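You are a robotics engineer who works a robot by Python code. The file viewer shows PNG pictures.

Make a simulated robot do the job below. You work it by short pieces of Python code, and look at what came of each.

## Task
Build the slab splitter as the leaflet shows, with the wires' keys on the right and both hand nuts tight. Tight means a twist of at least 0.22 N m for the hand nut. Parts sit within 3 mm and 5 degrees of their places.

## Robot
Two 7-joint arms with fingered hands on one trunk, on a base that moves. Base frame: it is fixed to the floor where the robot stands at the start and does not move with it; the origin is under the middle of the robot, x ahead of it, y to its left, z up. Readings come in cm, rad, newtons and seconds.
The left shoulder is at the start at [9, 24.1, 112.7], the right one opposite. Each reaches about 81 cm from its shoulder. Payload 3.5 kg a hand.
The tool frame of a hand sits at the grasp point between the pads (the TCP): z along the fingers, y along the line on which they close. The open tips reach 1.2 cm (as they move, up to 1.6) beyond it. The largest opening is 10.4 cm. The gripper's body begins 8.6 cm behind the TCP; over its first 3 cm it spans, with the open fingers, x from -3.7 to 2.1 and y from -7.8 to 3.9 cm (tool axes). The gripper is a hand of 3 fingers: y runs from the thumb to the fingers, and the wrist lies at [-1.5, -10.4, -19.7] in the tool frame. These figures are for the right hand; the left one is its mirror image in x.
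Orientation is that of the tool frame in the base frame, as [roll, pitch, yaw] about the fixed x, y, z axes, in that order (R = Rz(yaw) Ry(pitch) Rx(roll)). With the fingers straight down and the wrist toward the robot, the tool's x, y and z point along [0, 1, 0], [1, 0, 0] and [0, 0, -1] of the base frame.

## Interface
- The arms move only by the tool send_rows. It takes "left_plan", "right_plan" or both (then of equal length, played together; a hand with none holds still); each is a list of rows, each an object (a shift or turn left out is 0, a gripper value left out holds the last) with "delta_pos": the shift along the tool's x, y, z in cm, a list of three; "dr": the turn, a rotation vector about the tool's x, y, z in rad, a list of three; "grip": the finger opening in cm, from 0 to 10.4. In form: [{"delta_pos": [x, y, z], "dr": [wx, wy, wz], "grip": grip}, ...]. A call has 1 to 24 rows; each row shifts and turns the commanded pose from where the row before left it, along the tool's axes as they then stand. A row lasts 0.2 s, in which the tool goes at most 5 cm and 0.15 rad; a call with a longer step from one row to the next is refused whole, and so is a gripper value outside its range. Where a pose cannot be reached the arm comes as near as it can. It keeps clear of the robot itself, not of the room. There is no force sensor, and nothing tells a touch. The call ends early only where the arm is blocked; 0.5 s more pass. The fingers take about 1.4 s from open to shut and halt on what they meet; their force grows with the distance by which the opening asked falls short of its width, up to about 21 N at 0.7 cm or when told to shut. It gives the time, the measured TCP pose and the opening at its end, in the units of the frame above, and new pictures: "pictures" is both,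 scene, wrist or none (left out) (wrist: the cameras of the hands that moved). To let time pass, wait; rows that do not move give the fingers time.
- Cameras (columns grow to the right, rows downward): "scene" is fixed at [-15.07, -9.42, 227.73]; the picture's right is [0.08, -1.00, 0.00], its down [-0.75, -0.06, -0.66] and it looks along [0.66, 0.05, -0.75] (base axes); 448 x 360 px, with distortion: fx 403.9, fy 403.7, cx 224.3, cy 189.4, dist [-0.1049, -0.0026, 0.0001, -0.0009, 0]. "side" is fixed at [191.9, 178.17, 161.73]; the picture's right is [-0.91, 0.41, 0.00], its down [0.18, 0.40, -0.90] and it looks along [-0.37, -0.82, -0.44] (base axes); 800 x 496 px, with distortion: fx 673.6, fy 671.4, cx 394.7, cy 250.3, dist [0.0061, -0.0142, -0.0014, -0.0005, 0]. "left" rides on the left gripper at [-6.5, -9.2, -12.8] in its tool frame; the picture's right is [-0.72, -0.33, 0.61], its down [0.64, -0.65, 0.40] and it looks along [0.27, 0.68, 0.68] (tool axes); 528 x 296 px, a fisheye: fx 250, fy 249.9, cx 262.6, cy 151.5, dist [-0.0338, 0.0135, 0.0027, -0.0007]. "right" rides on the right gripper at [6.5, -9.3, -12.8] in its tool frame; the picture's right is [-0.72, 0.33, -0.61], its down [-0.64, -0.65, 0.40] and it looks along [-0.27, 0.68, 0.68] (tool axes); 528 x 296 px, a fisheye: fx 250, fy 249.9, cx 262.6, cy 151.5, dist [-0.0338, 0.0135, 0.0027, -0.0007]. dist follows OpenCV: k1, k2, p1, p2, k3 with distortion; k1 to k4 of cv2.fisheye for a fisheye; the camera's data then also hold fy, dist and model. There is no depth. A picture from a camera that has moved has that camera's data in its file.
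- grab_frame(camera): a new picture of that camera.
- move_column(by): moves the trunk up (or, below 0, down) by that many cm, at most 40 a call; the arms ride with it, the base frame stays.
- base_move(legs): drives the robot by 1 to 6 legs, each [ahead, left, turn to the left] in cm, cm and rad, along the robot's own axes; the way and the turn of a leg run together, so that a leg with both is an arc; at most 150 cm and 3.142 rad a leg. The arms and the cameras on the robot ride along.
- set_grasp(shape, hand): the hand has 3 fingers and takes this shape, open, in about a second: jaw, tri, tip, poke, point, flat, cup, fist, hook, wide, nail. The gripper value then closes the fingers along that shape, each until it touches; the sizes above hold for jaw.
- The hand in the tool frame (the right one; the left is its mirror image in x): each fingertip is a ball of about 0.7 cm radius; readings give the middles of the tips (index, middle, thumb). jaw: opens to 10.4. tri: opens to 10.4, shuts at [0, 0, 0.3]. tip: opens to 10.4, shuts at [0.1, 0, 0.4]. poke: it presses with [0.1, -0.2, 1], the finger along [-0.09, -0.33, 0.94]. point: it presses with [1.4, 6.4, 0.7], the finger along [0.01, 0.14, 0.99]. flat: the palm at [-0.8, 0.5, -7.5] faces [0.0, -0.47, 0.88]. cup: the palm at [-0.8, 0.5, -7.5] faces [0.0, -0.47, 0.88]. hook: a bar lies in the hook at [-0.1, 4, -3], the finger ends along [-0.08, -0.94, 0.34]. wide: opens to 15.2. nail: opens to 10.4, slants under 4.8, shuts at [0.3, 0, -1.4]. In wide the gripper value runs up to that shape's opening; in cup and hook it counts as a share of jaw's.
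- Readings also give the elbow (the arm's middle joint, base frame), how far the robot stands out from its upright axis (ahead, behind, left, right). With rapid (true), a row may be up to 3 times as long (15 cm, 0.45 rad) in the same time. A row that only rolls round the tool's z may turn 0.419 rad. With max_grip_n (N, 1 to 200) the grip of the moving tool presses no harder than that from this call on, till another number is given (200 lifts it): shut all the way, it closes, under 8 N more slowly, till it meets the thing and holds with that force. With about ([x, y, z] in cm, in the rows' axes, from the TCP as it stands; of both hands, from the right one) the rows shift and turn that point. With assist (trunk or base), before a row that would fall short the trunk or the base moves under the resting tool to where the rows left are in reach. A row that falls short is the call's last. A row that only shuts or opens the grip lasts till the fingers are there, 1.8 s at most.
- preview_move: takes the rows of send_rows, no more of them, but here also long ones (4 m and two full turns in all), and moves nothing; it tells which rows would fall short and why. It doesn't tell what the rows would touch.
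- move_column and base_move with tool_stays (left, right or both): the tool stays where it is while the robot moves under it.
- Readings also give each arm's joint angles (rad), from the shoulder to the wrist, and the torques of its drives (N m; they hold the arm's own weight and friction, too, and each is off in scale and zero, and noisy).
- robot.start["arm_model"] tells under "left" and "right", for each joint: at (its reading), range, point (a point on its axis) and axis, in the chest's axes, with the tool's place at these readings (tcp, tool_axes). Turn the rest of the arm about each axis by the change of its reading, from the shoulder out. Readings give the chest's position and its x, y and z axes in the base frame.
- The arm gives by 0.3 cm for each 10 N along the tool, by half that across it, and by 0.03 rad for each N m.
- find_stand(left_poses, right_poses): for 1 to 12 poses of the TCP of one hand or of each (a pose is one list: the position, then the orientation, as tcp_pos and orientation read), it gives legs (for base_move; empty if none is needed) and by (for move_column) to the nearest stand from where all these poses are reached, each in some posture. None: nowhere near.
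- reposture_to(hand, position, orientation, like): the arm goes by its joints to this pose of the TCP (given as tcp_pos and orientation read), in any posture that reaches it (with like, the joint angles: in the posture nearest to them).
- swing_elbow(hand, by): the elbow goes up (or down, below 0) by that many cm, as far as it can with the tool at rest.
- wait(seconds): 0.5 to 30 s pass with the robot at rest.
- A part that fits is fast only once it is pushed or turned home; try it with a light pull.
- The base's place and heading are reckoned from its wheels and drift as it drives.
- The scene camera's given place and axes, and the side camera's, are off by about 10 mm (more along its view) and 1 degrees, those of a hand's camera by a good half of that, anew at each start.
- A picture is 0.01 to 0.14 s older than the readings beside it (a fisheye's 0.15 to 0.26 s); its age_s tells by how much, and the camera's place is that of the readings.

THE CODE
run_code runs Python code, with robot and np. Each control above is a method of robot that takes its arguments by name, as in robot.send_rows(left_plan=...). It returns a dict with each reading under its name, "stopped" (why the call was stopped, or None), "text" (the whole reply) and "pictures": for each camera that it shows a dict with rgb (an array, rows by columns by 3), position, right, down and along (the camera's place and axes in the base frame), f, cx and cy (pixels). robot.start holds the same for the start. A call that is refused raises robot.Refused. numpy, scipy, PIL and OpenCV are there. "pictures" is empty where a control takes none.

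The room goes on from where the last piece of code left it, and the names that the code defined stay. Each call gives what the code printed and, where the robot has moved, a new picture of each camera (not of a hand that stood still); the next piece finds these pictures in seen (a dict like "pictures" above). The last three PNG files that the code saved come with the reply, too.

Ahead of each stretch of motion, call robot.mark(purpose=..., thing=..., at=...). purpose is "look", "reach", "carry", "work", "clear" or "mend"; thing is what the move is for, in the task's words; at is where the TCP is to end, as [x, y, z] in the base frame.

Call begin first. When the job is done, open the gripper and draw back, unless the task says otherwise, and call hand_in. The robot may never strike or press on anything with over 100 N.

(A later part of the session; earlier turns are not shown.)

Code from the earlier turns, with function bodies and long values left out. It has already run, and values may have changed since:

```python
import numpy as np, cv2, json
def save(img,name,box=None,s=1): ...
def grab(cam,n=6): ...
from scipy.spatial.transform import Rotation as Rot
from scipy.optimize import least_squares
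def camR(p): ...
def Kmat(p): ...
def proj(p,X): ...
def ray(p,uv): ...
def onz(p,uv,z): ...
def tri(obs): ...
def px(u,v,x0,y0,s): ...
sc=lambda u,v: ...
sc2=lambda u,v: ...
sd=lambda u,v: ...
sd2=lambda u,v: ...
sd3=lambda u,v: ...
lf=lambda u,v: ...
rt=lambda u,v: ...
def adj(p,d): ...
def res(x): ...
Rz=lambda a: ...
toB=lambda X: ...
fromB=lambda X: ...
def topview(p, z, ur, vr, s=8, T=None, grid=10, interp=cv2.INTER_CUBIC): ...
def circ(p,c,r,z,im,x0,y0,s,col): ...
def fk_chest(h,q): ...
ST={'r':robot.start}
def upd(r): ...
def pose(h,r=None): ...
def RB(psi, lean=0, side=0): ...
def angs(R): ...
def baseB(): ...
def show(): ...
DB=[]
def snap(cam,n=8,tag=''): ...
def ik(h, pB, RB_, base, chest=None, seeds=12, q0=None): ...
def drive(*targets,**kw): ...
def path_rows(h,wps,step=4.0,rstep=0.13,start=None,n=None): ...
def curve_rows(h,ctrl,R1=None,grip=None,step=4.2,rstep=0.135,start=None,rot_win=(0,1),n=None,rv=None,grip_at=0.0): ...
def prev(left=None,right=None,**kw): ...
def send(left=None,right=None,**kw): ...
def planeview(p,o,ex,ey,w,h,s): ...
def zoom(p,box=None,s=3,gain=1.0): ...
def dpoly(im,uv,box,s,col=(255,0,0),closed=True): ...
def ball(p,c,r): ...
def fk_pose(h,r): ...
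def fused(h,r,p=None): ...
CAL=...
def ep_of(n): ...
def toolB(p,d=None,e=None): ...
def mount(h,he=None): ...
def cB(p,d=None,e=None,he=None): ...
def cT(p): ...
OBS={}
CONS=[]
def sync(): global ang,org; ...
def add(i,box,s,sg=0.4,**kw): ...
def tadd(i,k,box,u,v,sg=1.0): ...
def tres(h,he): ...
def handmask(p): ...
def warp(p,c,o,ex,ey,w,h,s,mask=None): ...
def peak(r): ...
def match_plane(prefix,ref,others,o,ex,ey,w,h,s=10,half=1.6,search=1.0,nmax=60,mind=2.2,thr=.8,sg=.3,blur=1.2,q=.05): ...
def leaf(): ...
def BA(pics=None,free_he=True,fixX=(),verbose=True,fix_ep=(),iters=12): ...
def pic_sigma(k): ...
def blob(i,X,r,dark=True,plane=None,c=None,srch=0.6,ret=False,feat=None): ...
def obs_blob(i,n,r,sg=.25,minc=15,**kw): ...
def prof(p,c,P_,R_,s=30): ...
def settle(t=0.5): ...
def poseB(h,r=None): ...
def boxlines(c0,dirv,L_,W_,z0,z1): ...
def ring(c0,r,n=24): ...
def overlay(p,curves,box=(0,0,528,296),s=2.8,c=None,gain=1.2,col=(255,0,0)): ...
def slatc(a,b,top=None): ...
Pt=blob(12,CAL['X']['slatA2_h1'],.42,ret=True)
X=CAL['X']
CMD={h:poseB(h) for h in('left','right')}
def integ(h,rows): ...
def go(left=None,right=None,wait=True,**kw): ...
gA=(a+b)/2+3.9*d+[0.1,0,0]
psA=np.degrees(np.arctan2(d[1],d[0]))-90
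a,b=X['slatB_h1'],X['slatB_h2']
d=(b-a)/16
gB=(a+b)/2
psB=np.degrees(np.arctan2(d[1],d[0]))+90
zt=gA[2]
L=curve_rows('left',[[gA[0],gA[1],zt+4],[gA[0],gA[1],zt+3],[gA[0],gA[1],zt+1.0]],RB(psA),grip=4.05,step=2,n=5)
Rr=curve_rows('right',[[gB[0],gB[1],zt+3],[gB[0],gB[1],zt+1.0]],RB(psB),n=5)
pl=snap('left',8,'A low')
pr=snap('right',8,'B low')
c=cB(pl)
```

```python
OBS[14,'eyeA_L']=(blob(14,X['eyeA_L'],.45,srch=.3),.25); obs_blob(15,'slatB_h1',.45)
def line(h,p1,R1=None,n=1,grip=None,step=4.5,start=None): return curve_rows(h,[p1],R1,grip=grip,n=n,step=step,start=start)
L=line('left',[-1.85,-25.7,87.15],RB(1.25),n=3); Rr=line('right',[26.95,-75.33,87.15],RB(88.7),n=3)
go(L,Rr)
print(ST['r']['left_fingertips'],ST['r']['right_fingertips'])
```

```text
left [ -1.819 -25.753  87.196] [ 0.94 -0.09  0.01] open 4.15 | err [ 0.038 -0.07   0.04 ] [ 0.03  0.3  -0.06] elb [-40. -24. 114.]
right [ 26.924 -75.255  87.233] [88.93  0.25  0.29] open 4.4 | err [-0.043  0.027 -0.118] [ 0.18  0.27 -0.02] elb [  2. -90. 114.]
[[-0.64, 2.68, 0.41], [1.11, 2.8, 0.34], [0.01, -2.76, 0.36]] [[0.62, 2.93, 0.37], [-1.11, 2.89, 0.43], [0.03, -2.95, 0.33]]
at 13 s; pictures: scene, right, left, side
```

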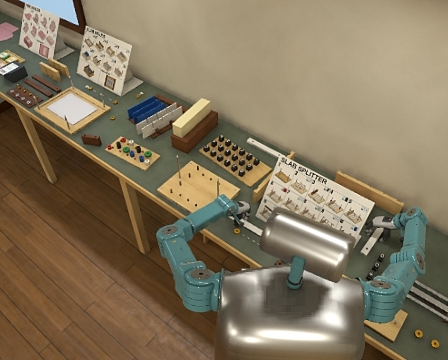

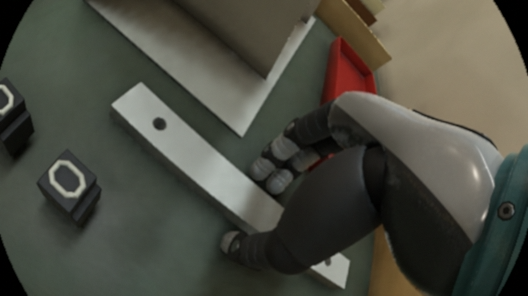

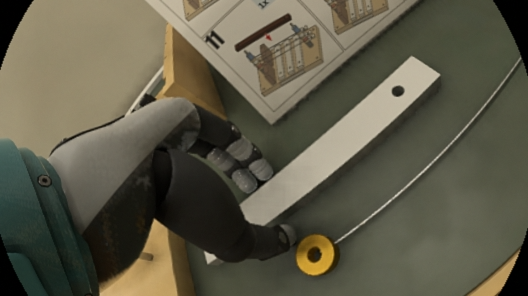

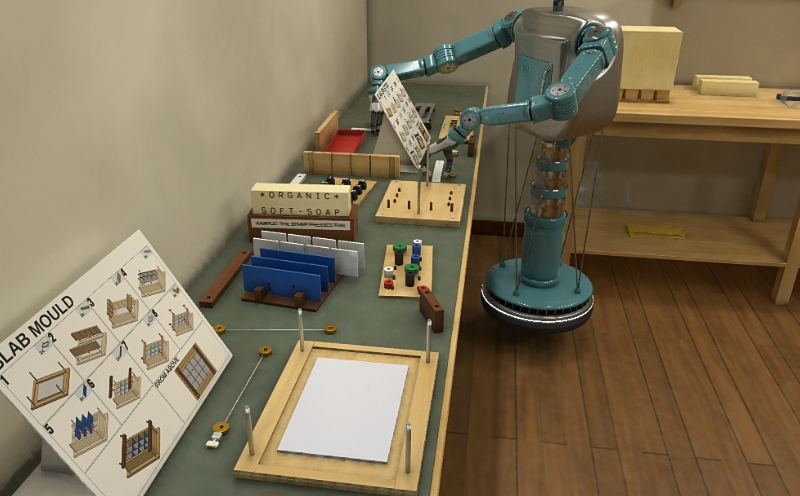

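```python
G=lambda g:[{'delta_pos':[0,0,0],'dr':[0,0,0],'grip':float(g)}]
go(G(0),G(0))
print(ST['r']['left_fingertips'],ST['r']['right_fingertips'])
pl=snap('left',12,'A grip'); pr=snap('right',12,'B grip')
a=blob(pl['id'],[-1.625,-37.456,87.13],.45,ret=True); b=blob(pr['id'],[18.96,-75.13,87.13],.45,ret=True); print(a,b)
save(np.hstack([zoom(pl,(190,40,450,296),3,1.3),zoom(pr,(100,40,360,296),3,1.3)]),'a.png')
```

```text
left [ -1.822 -25.736  87.25 ] [ 0.95 -0.09  0.04] open 2.48 | err [ 0.035 -0.052  0.094] [ 0.06  0.3  -0.06] elb [-40. -24. 114.]
right [ 26.915 -75.299  87.231] [88.92  0.17  0.3 ] open 2.07 | err [-0.052 -0.017 -0.12 ] [ 0.1   0.29 -0.03] elb [  2. -91. 114.]
[[-0.64, 2.01, 0.39], [1.08, 1.91, 0.31], [0.04, -2.14, 0.27]] [[0.69, 1.62, 0.53], [-1.1, 1.63, 0.54], [-0.07, -2.43, 0.35]]
(array([ -1.693, -37.443,  87.13 ]), np.float32(0.44872254), np.float32(145.235), np.uint8(1)) (array([ 18.921, -75.237,  87.13 ]), np.float32(0.4533635), np.float32(114.43369), np.uint8(1))
at 14 s; pictures: scene, right, left, side, a.png
```

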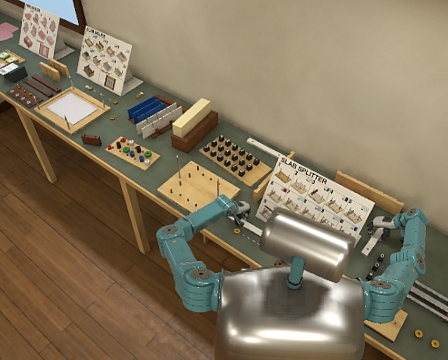

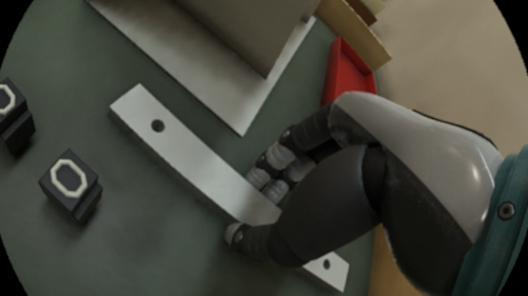

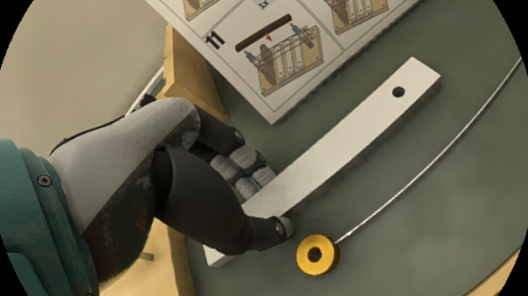

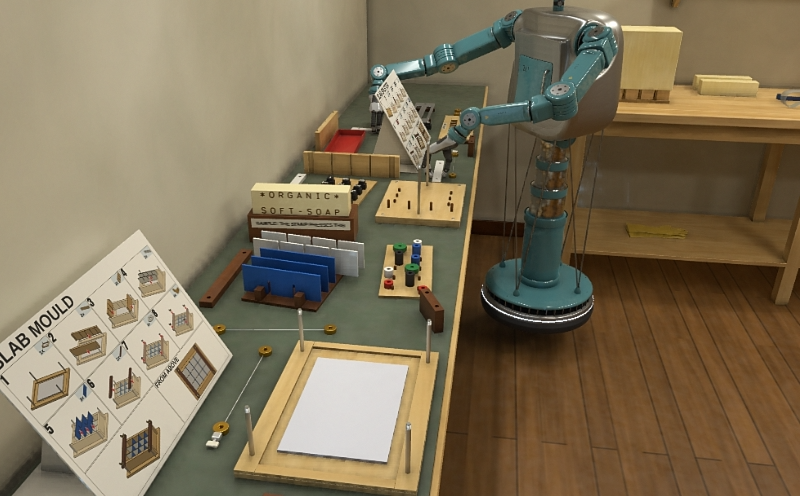

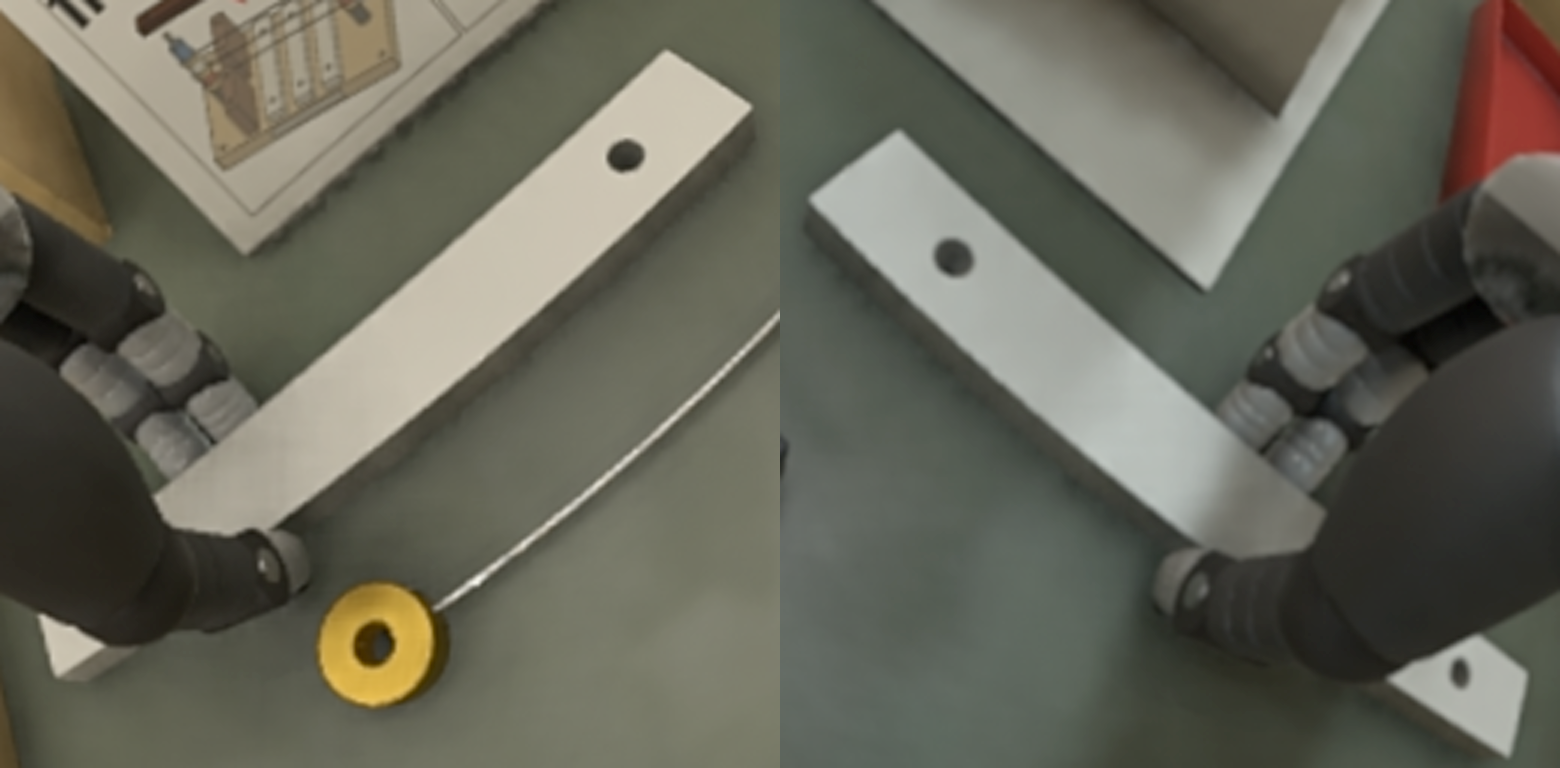

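```python
from scipy.ndimage import map_coordinates, gaussian_filter
def seg(a,b,n,pol,nrm):
    """edge samples: point, outward direction (3D), polarity (+1: inside brighter)"""
    return [(p,np.array(nrm,float),pol) for p in np.linspace(np.array(a,float),np.array(b,float),n)]
def cir(c,r,n,pol,a0=0,a1=360):
    return [(np.array(c,float)+r*np.array([np.cos(t),np.sin(t),0]),np.array([np.cos(t),np.sin(t),0]),pol) for t in np.radians(np.linspace(a0,a1,n,endpoint=False))]
def plate(L_,W_,hs,rh,pol=1,hpol=-1,d=.5):
    n=int(L_/d); m=max(4,int(W_/d*1.5))
    E=seg([-L_/2+.3,W_/2,0],[L_/2-.3,W_/2,0],n,pol,[0,1,0])+seg([-L_/2+.3,-W_/2,0],[L_/2-.3,-W_/2,0],n,pol,[0,-1,0])+seg([L_/2,-W_/2+.3,0],[L_/2,W_/2-.3,0],m,pol,[1,0,0])+seg([-L_/2,-W_/2+.3,0],[-L_/2,W_/2-.3,0],m,pol,[-1,0,0])
    for x in hs: E+=cir([x,0,0],rh,14,hpol)
    return E
SLAT=plate(22,3,(-8,8),.45)
def tightmask(p,pad=3):
    """thumb, palm and near fingers as seen by the hand's own camera"""
    h=p['cam']; c=cT(p); t=np.array(p['r'][h+'_fingertips']); u=proj(c,t); sgn=1 if h=='right' else -1; cx=262.6; m=np.ones((296,528),np.uint8)
    M=lambda a:[(cx+sgn*(x-cx),y) for x,y in a]; dy=u[2][1]-232
    poly=M([(528,120),(470,140),(350,86),(328,95),(325,145),(300,175),(278,215)])+[tuple(u[2]+[sgn*14,-12]),tuple(u[2]+[-sgn*6,-15]),tuple(u[2]+[-sgn*16,-2]),tuple(u[2]+[-sgn*12,14]),tuple(u[2]+[sgn*10,24])]+M([(290,269+dy*.8),(315,262+dy*.6),(370,232),(392,265),(420,296),(528,296)])
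    cv2.fillPoly(m,[np.array(poly,np.int32)],0); m=cv2.erode(m,np.ones((2*pad+1,2*pad+1),np.uint8))
    Y,Xg=np.mgrid[:296,:528]; m[np.hypot(Xg-262.6,Y-151.5)>268]=0
    return m
def edge_meas(g,mask,c,E,t,R,rng,ming=3):
    Pm=np.array([e[0] for e in E]); Nm=np.array([e[1] for e in E]); pol=np.array([e[2] for e in E])
    Tm=np.array([e[3] if len(e)>3 else np.cross([0,0,1.],e[1]) for e in E])
    u=proj(c,t+Pm@R.T); tg=proj(c,t+(Pm+.01*Tm)@R.T)-u; tg/=np.linalg.norm(tg,axis=1)[:,None]; n=np.stack([tg[:,1],-tg[:,0]],1)
    n*=np.sign(((proj(c,t+(Pm+.01*Nm)@R.T)-u)*n).sum(1))[:,None]
    ss=np.arange(-rng-1,rng+1.01,.25); out=[]
    for k in range(len(E)):
        x,y=u[k]
        if not(3<x<g.shape[1]-4 and 3<y<g.shape[0]-4) or not mask[int(y+.5),int(x+.5)]: continue
        pr_=np.mean([map_coordinates(g,[y+ss*n[k,1]+o*tg[k,1],x+ss*n[k,0]+o*tg[k,0]],order=3,prefilter=False,mode='nearest') for o in(-.7,0,.7)],0)
        d=-np.gradient(pr_,.25); d=d*pol[k] if pol[k] else np.abs(d); j=np.argmax(d[4:-4])+4
        if j in(4,len(d)-5) or d[j]<ming: continue
        s=ss[j]+.25*.5*(d[j-1]-d[j+1])/(d[j-1]-2*d[j]+d[j+1]-1e-9); out.append((k,u[k]+s*n[k],n[k],d[j]))
    return out
def edge_fit(views,E,t0,R0_,sg=(1,1,1,.2,.2,.2),rngs=(5,3,2,1.5),spx=.3,feat=None,ming=3,quiet=False):
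    """views: list of (picture, camera, mask); pose prior sg about t0,R0_ (rotation in the model's axes)"""
    gs=[gaussian_filter((feat or (lambda a:a.mean(2)))(p['rgb'].astype(float)),.5) for p,c,m in views]
    x=np.zeros(6); T=lambda x:(np.array(t0)+x[:3],R0_@Rot.from_rotvec(x[3:]).as_matrix()); Pm=np.array([e[0] for e in E])
    for rng in rngs:
        ms=[edge_meas(g,m,c,E,*T(x),rng,ming) for g,(p,c,m) in zip(gs,views)]
        def f(x):
            t,R=T(x); r=[]
            for (p,c,m),mm in zip(views,ms):
                if mm: r.append(((proj(c,t+Pm[[a[0] for a in mm]]@R.T)-np.array([a[1] for a in mm]))*np.array([a[2] for a in mm])).sum(1)/spx)
            r=np.concatenate(r); f.r=r*spx; return np.r_[np.sign(r)*np.sqrt(2.25*np.log1p(r*r/2.25)),x/np.array(sg)]
        o=least_squares(f,x,x_scale=np.r_[[.1]*3,[.01]*3]); x=o.x
    f(x); sd=np.sqrt(np.diag(np.linalg.inv(o.jac.T@o.jac))); edge_fit.ms=ms; edge_fit.sd=sd
    if not quiet: print('fit n',len(f.r),'med px %.2f'%np.median(np.abs(f.r)),'sd',sd[:3],np.degrees(sd[3:]).round(2))
    return T(x)
def draw_fit(p,c,E,t,R,box=(0,0,528,296),s=2.8,ms=None,gain=1.2,im=None):
    im=zoom(p,box,s,gain) if im is None else im
    for u in proj(c,t+np.array([e[0] for e in E])@R.T): cv2.circle(im,tuple((((u-box[:2]+.5)*s-.5)*16).astype(int).tolist()),20,(255,0,0),-1,cv2.LINE_AA,4)
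    for a in ms or []: cv2.circle(im,tuple((((a[1]-box[:2]+.5)*s-.5)*16).astype(int).tolist()),16,(0,0,255),-1,cv2.LINE_AA,4)
    return im
Rflip=np.diag([1.,-1,-1])  # model frame (z up) in the tool frame
HELD={}
def rel(t,R): return t, np.degrees(Rot.from_matrix(R@Rflip.T).as_rotvec()).round(2)
def fit_held(p,E,t0,R0_=Rflip,**kw):
    t,R=edge_fit([(p,cT(p),tightmask(p))],E,np.array(t0,float),R0_,**kw); print(p['cam'],'in hand',*rel(t,R)); return t,R
HELD['left']=fit_held(pl,SLAT,[-3.75,0,.12]); HELD['right']=fit_held(pr,SLAT,[0,0,.1])
robot.mark(purpose='carry',thing='slats',at=list(fromB([3.9,0,89.3])))
pL,_=poseB('left'); pR,_=poseB('right')
go(line('left',pL+[0,0,3],n=3),line('right',pR+[0,0,3],n=3))
pl=snap('left',12,'A lifted'); pr=snap('right',12,'B lifted'); ims=[]
for p in(pl,pr):
    h=p['cam']; HELD[h]=fit_held(p,SLAT,*HELD[h]); ims.append(draw_fit(p,cT(p),SLAT,*HELD[h],box=(190,40,450,296) if h=='left' else (100,40,360,296),s=3,ms=edge_fit.ms[0]))
save(np.hstack(ims),'a.png'); print(ST['r']['left_fingertips'],ST['r']['right_fingertips'])
```

```text
fit n 84 med px 0.09 sd [0.031 0.068 0.1  ] [0.47 0.34 0.25]
left in hand [-3.793  0.156  0.491] [ 3.42 -1.01  0.05]
fit n 100 med px 0.09 sd [0.012 0.011 0.016] [0.21 0.14 0.1 ]
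right in hand [-0.082 -0.355 -0.051] [ 4.82 -0.46  1.11]
left [ -1.766 -25.82   90.222] [ 0.97 -0.08  0.09] open 2.15 | err [ 0.106 -0.139  0.066] [ 0.11  0.29 -0.03] elb [-40. -23. 115.]
right [ 26.926 -75.188  90.108] [88.94  0.24  0.27] open 1.91 | err [-0.027  0.088 -0.243] [ 0.18  0.25 -0.01] elb [  1. -92. 114.]
fit n 83 med px 0.09 sd [0.031 0.073 0.108] [0.47 0.34 0.28]
left in hand [-3.774  0.428  0.746] [ 4.06  1.64 -1.13]
fit n 103 med px 0.11 sd [0.011 0.011 0.016] [0.21 0.13 0.1 ]
right in hand [-0.09  -0.343 -0.057] [ 5.1  -1.34  1.44]
[[-0.54, 1.84, 0.45], [1.06, 1.86, 0.29], [0.01, -1.92, 0.25]] [[0.49, 1.59, 0.33], [-0.97, 1.62, 0.38], [0.08, -2.06, 0.28]]
at 16 s; pictures: scene, right, left, side, a.png
```

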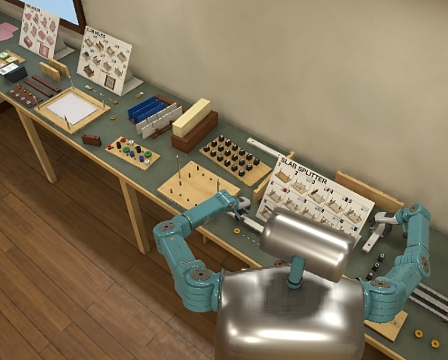

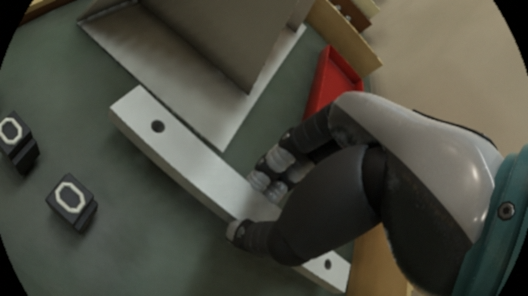

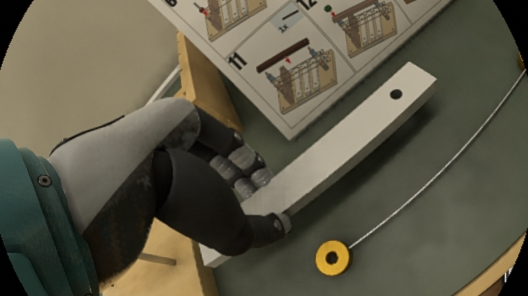

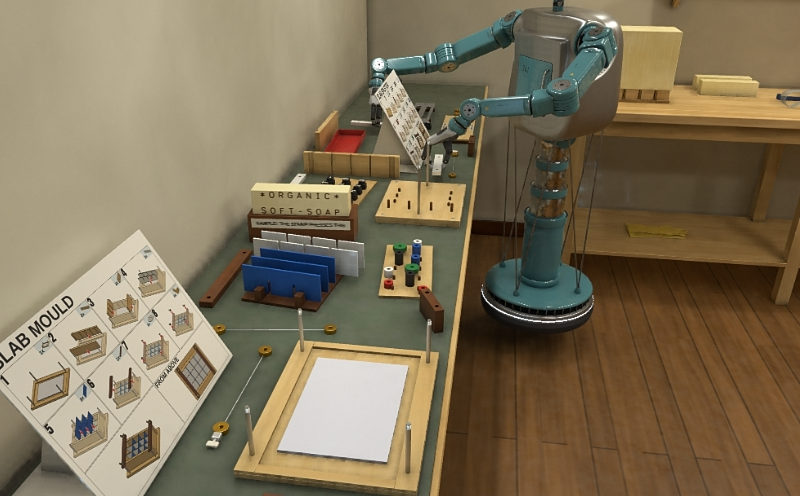

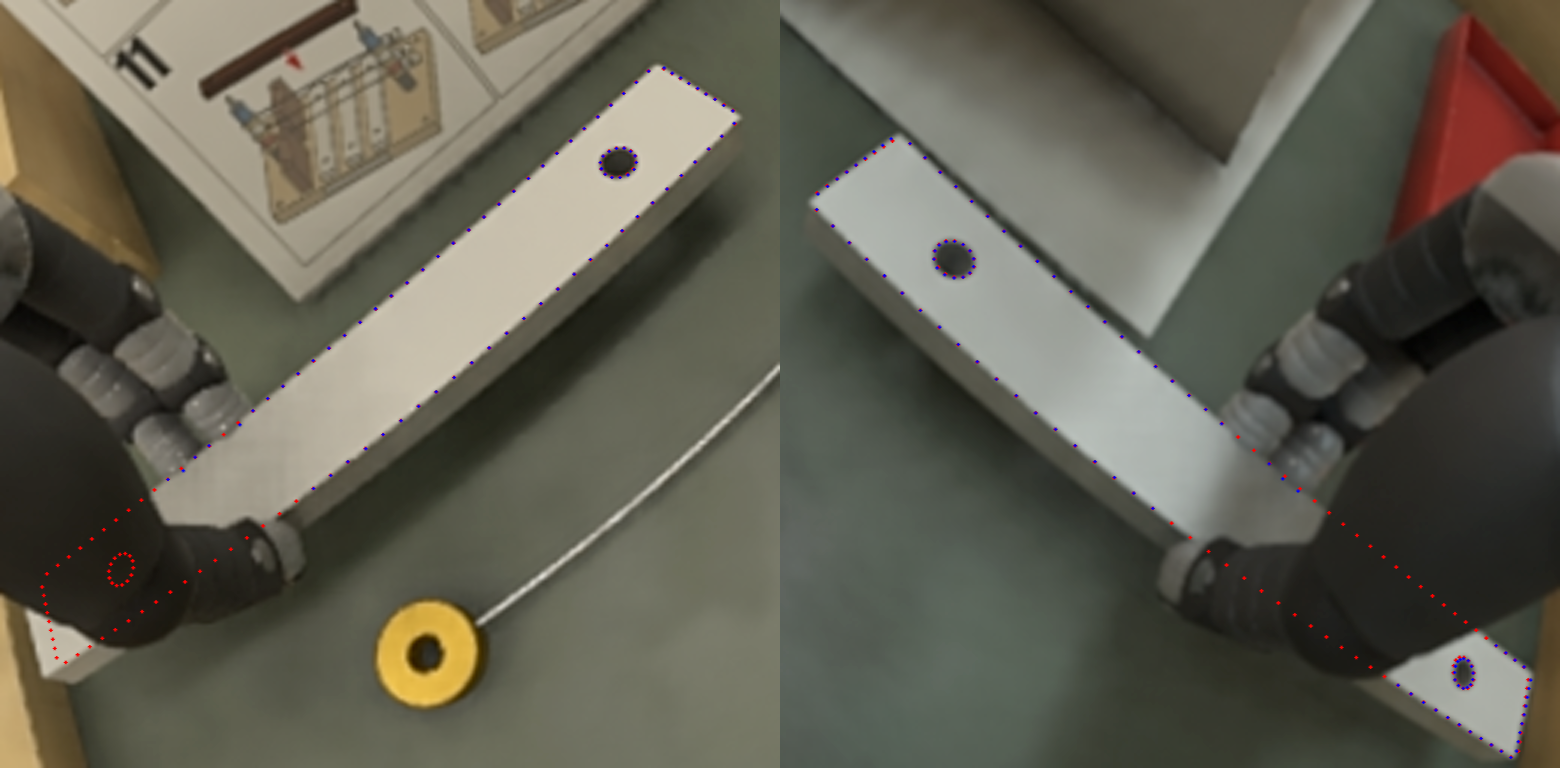

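```python
def edge_fit(views,E,t0,R0_,sg=(1,1,1,.2,.2,.2),rngs=(5,3,2,1.5),spx=.3,feat=None,ming=3,quiet=False,sb=.3):
    gs=[gaussian_filter((feat or (lambda a:a.mean(2)))(p['rgb'].astype(float)),.5) for p,c,m in views]
    x=np.zeros(7); T=lambda x:(np.array(t0)+x[:3],R0_@Rot.from_rotvec(x[3:6]).as_matrix()); Pm=np.array([e[0] for e in E]); pol=np.array([e[2] for e in E])
    for rng in rngs:
        ms=[edge_meas(g,m,c,E,*T(x),rng,ming) for g,(p,c,m) in zip(gs,views)]
        ar=[(np.array([a[0] for a in mm]),np.array([a[1] for a in mm]),np.array([a[2] for a in mm])) for mm in ms]
        def f(x):
            t,R=T(x); r=[]
            for (p,c,m),(k,u,n) in zip(views,ar):
                if len(k): r.append((((proj(c,t+Pm[k]@R.T)-u)*n).sum(1)+x[6]*pol[k])/spx)
            r=np.concatenate(r); f.r=r*spx; k2=2.25*max(1,rng/1.5)**2; return np.r_[np.sign(r)*np.sqrt(k2*np.log1p(r*r/k2)),x/np.r_[sg,sb]]
        o=least_squares(f,x,x_scale=np.r_[[.1]*3,[.01]*3,.1]); x=o.x
    f(x); sd=np.sqrt(np.diag(np.linalg.inv(o.jac.T@o.jac))); edge_fit.ms=ms; edge_fit.sd=sd; edge_fit.r=f.r
    if not quiet: print('fit n',len(f.r),'med px %.2f'%np.median(np.abs(f.r)),'bias %.2f'%x[6],'sd',sd[:3],np.degrees(sd[3:6]).round(2))
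    return T(x)
def darkmask(p,thr=55):
    """usable pixels: the polygon of the hand, but only where it is really dark or inside its core"""
    m=tightmask(p,0); core=cv2.dilate(m,np.ones((25,25),np.uint8)); g=cv2.GaussianBlur(p['rgb'].mean(2),(0,0),.8)
    near=cv2.dilate(1-m,np.ones((13,13),np.uint8))
    bad=((core==0)|((near==1)&(g<thr))).astype(np.uint8); return 1-cv2.dilate(bad,np.ones((5,5),np.uint8))
def fit_held(p,E,t0,R0_=Rflip,mask=None,**kw):
    t,R=edge_fit([(p,cT(p),darkmask(p) if mask is None else mask)],E,np.array(t0,float),R0_,**kw); print(p['cam'],'in hand',*rel(t,R)); return t,R
fit_held(DB[16],SLAT,[-3.75,0,.12],sg=(.3,.3,.1,.1,.02,.1)); fit_held(DB[17],SLAT,[0,0,.1])
HELD['left']=fit_held(pl,SLAT,[-3.75,0,.12],sg=(.3,.3,.2,.1,.1,.1)); a=draw_fit(pl,cT(pl),SLAT,*HELD['left'],box=(190,150,310,280),s=6.5,ms=edge_fit.ms[0],gain=1.6)
HELD['right']=fit_held(pr,SLAT,[0,0,.1]); b=draw_fit(pr,cT(pr),SLAT,*HELD['right'],box=(210,150,330,280),s=6.5,ms=edge_fit.ms[0],gain=1.6)
for im,p,box in((a,pl,(190,150)),(b,pr,(210,150))):
    for t in p['r'][p['cam']+'_fingertips']: dpoly(im,ball(cT(p),np.array(t),.7),box,6.5,(255,255,0))
save(np.hstack([a,b]),'a.png')
```

```text
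fit n 92 med px 0.07 bias -0.11 sd [0.02  0.013 0.018] [0.29 0.16 0.12]
left in hand [-3.72  -0.061  0.174] [ 4.32 -0.1  -0.62]
fit n 92 med px 0.08 bias 0.02 sd [0.012 0.013 0.019] [0.3  0.14 0.1 ]
right in hand [-0.085 -0.361 -0.061] [ 4.91 -0.46  1.11]
fit n 94 med px 0.08 bias -0.08 sd [0.022 0.014 0.019] [0.29 0.18 0.13]
left in hand [-3.686  0.128  0.307] [ 5.38  2.85 -2.1 ]
fit n 94 med px 0.09 bias 0.00 sd [0.012 0.012 0.016] [0.29 0.14 0.1 ]
right in hand [-0.084 -0.329 -0.039] [ 4.98 -1.38  1.45]
at 16 s; pictures: a.png
```

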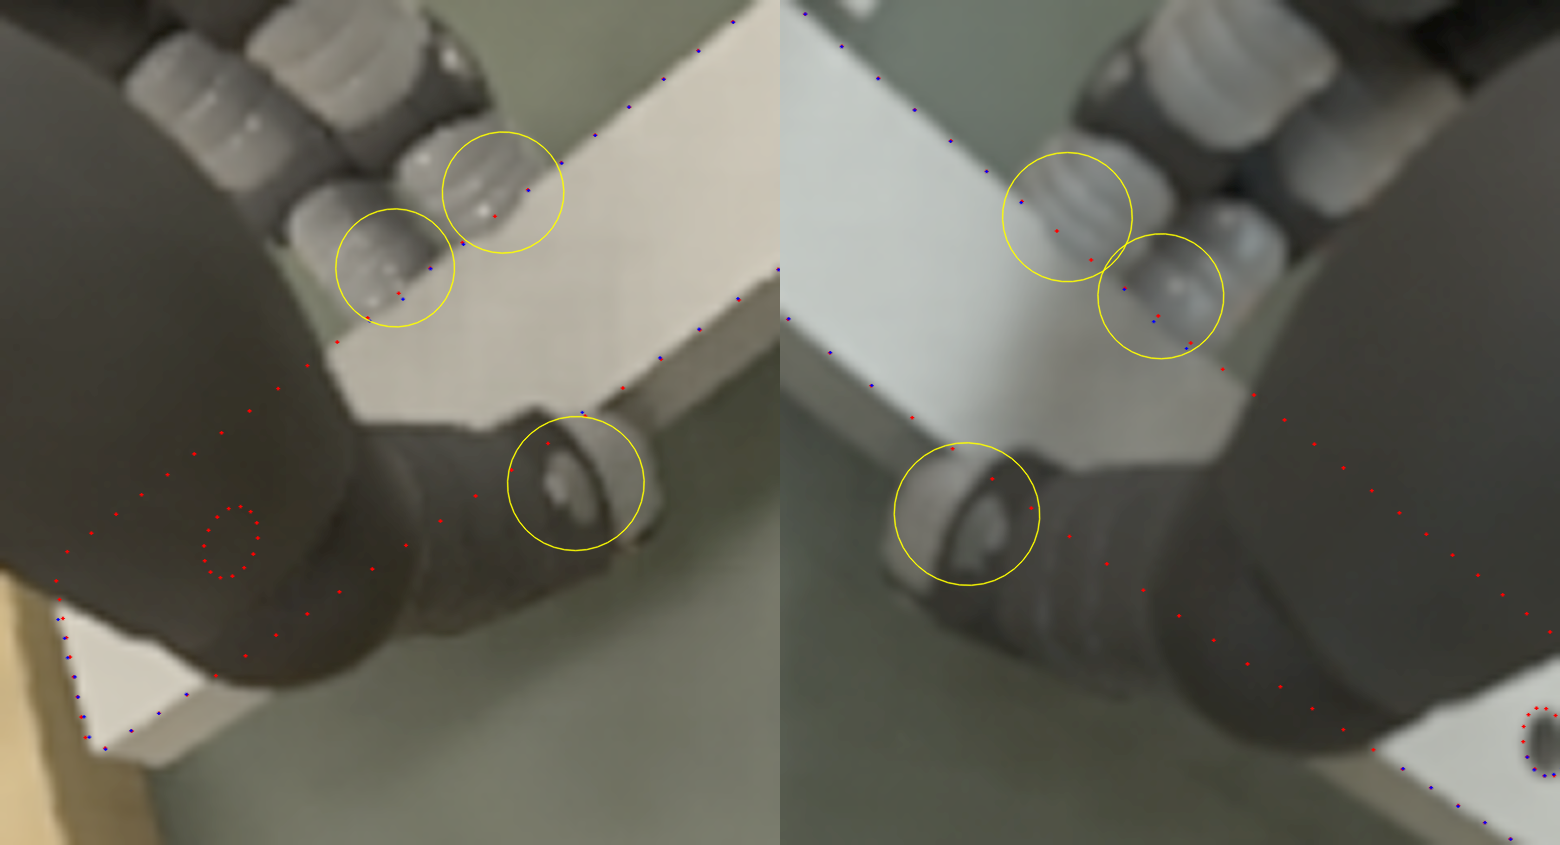

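```python
ZT=86.1
def hand_spheres(h,op):
    s=1 if h=='right' else -1; a=op/2+.72; k=3.25+op*.30
    S_=[(.6,a,.4,.75),(-1.1,a,.4,.75),(0,-a,.3,.8),(.6,(a+k)/2+.25,-1.1,.85),(-1.1,(a+k)/2+.25,-1.1,.85),(.7,k,-3,1),(-1.2,k,-3,1),(.8,(k+2.7)/2,-5.5,1),(-1.3,(k+2.7)/2,-5.5,1),(.8,2.6,-8.2,1.4),(-1.4,2.6,-8.2,1.4),
        (0,-a-.7,-1.5,.95),(0,-a*.7-1.7,-3.5,1),(.2,-a*.55-2.1,-5.2,1.2),(.3,-3.2,-7.5,1.7),(-.8,0,-9.7,2.3),(-.8,-3,-11,2.5),(-1.5,-6.3,-13.8,3.2),(-1.5,-8,-16,3.7),(-1.5,-10.4,-19.7,4.3),(6.5,-9.5,-13,1.9),(3,-8,-13.3,.9)]
    S_=np.array(S_); S_[:,0]*=s; return S_
def dbox(P_,c,half,yaw=0,R=None):
    R=Rz(np.radians(yaw)) if R is None else R; q=np.abs((P_-c)@R)-half; return np.linalg.norm(np.maximum(q,0),axis=1)+np.minimum(q.max(1),0)
def dcyl(P_,c,r,z0,z1):
    a=np.linalg.norm(P_[:,:2]-c[:2],axis=1)-r; b=np.abs(P_[:,2]-(z0+z1)/2)-(z1-z0)/2; return np.hypot(np.maximum(a,0),np.maximum(b,0))+np.minimum(np.maximum(a,b),0)
def B_(u0,u1,v0,v1,z1,yaw=0,z0=ZT-1): return lambda P_:dbox(P_,np.array([(u0+u1)/2,(v0+v1)/2,(z0+z1)/2]),np.array([u1-u0,v1-v0,z1-z0])/2,yaw)
Cy=lambda u,v,r,z1,z0=ZT-1:(lambda P_:dcyl(P_,np.array([u,v]),r,z0,z1))
Rl=Rot.from_rotvec([0,np.radians(30),0]).as_matrix()
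OB={'table':B_(-15.5,47,-150,200,ZT,z0=80),'wall':B_(47,60,-150,200,200),'board':B_(-12,12,-15,15,88.1),'rodL':Cy(0,11.5,.4,102.4),'rodR':Cy(0,-11.5,.4,102.4),
 'leaflet':lambda P_:dbox(P_,np.array([12.4,-49.9,99.2]),np.array([.3,21.2,15.2]),R=Rl),'leafsup':B_(12,24,-62,-38,100),'leaffoot':B_(4.6,24.3,-71.1,-28.7,86.6),
 'leaflet2':lambda P_:dbox(P_,np.array([35,101,99.2]),np.array([.3,17.5,15.2]),R=Rl),'leaf2foot':B_(27.5,47,83.5,118.5,86.6),
 'mouldside':B_(10,45,-24.5,-22,93.2),'letters':B_(17,36,-18,18,89.6),'soap':B_(14,44,20.5,31.5,99.5),'divid':B_(10,35,40,66,94),'mould':B_(-12,16,79,115,88),
 'mrod1':Cy(14.3,81,.4,96),'mrod2':Cy(14.3,110.5,.4,96),'mrod3':Cy(-10.3,81,.4,96),'mrod4':Cy(-10.3,110.5,.4,96),
 'fenceA':B_(-13,-11,-59.5,-49.7,91.6),'fenceB':B_(-10.2,-8.2,60,69.6,91.6,yaw=25),'tray':B_(-7,5,30,57,90.5),'stamp':B_(-12,2,-101,-66,89.5),'redtray':B_(27,40,-69,-38,89),'mouldside2':B_(42,45,-80,-46,93.2),'loose':B_(5,20,-84,-81,89.5),'wireA':B_(-8.2,-4.7,-55,-25.8,86.9)}
def boxpts(L_,W_,H_,d=1.5):
    xs=np.linspace(-L_/2,L_/2,int(L_/d)+2); return np.array([(x,y,z,0) for x in xs for y in(-W_/2,W_/2) for z in(0,-H_)])
def clear(h,rows,op,held=None,start=None,skip=(),other=None,top=4):
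    p,R=start or poseB(h); Sx=hand_spheres(h,op)
    if held is not None:
        pts_,(t,Ro)=held; Sx=np.vstack([Sx,np.c_[t+pts_[:,:3]@Ro.T,pts_[:,3]]])
    best={}
    for i,w in enumerate(rows):
        for a in(.33,.67,1):
            Pw=p+a*(R@w['delta_pos'])+Sx[:,:3]@(R@Rot.from_rotvec(a*np.array(w['dr'])).as_matrix()).T
            for n,f in OB.items():
                if n in skip: continue
                d=f(Pw)-Sx[:,3]; j=np.argmin(d)
                if d[j]<best.get(n,(99,))[0]: best[n]=(round(float(d[j]),2),i,int(j))
        p=p+R@w['delta_pos']; R=R@Rot.from_rotvec(w['dr']).as_matrix()
    return sorted(best.items(),key=lambda a:a[1][0])[:top]
def relpose(base,ahead,left,z,yaw):
    Rb=Rz(np.radians(base[2])); return np.array([base[0],base[1],0])+Rb@[ahead,left,z],RB(base[2]+yaw)
b=baseB(); SP=boxpts(22,3,1)
pL,RL=relpose(b,46,2,108,-90); pR,RR=relpose(b,34,-30,108,90); print(pL,pR)
L=curve_rows('left',[[-2,-27,102],pL],RL,rot_win=(.2,1),n=12); Rr=curve_rows('right',[[26,-82,98],[14,-84,106],pR],RR,rot_win=(.5,1),n=12)
print(len(L),len(Rr),clear('left',L,3,(SP,HELD['left'])),clear('right',Rr,3,(SP,HELD['right'])),sep='\n'); print(prev(L,Rr))
```

```text
[ -5.427 -43.105 108.   ] [  2.345 -76.386 108.   ]
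12
12
[('table', (2.81, 0, 23)), ('wireA', (3.01, 0, 2)), ('board', (4.04, 0, 83)), ('leaffoot', (4.83, 0, 23))]
[('leaflet', (1.75, 10, 23)), ('loose', (3.03, 0, 73)), ('table', (3.43, 0, 83)), ('redtray', (3.62, 0, 4))]
every row is in reach
left fingertips at the last pose, as now bent (base frame): [[75.6, -22.5, 107.5], [77.2, -22.5, 107.6], [76.1, -18.8, 107.6]]
right fingertips at the last pose, as now bent (base frame): [[63.7, -51.3, 107.5], [65.2, -51.3, 107.5], [64.3, -55.0, 107.6]]
at 16 s; pictures: scene, side
```

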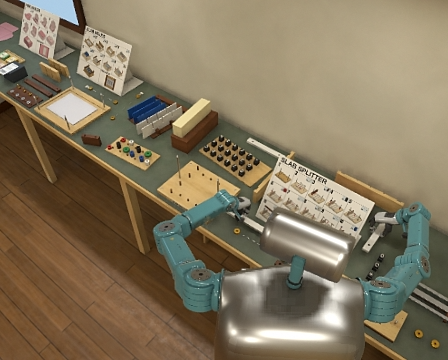

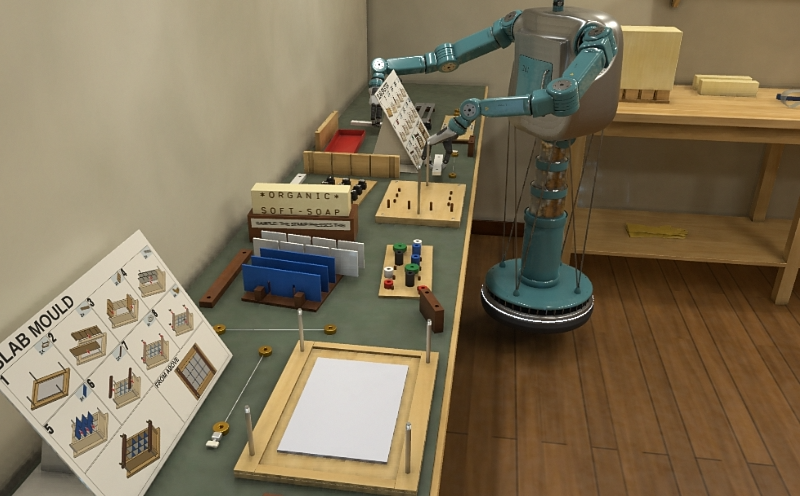

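```python
pR,RR=relpose(b,31,-30,108,72)
Rr=curve_rows('right',[[26,-82,98],[14,-84,106],pR],RR,rot_win=(.5,1),n=12)
print(clear('right',Rr,3,(SP,HELD['right'])))
st=go(L,Rr,wait=False)
def after_drive():
    settle(); 
    for h in CMD: CMD[h]=poseB(h)
    show()
if not st:
    drive((-43,0,0)); after_drive()
    pl=snap('left',12,'board'); pr=snap('right',12,'board')
    HELD['left']=fit_held(pl,SLAT,*HELD['left']); HELD['right']=fit_held(pr,SLAT,*HELD['right'])
    save(zoom(pl),'a.png'); save(zoom(pr),'b.png')
```

```text
[('loose', (3.04, 0, 73)), ('table', (3.46, 0, 83)), ('redtray', (3.67, 0, 4)), ('mouldside2', (4.12, 0, 23))]
left [ -5.549 -42.96  107.747] [-56.27   0.09  -0.01] open 2.13 | err [ 0.063 -0.027 -0.202] [ 0.04  0.24 -0.  ] elb [-35. -23. 122.]
right [ -0.385 -78.137 107.896] [105.62  -0.01  -0.27] open 1.9 | err [-0.183 -0.052 -0.237] [ 0.24 -0.01 -0.09] elb [  -9. -112.  120.]
t 23.3 base [-43.234  -0.728   1.157] chest [70.2, 33.9, 127.37] pitch 4.6
left [  2.657   2.554 107.749] [-88.571   0.138   0.044] open 2.12 jaw elbow [-11.612  35.64  121.99 ] q [1.431, 0.482, -1.253, 1.621, 1.684, -1.215, -0.503]
right [-11.694 -29.907 107.929] [73.252  0.046 -0.225] open 1.9 jaw elbow [-36.383 -53.818 119.51 ] q [-0.155, 1.288, 0.414, 2.295, 1.845, -1.346, -0.623]
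fit n 60 med px 0.09 bias 0.05 sd [0.075 0.044 0.064] [1.18 0.47 0.5 ]
left in hand [-2.08  -0.507 -0.534] [ 7.73 -7.28  6.47]
fit n 102 med px 0.13 bias 0.04 sd [0.011 0.011 0.017] [0.29 0.13 0.1 ]
right in hand [-0.118 -0.342 -0.045] [ 5.47 -1.32  1.34]
at 23 s; pictures: scene, right, left, side, a.png, b.png
```

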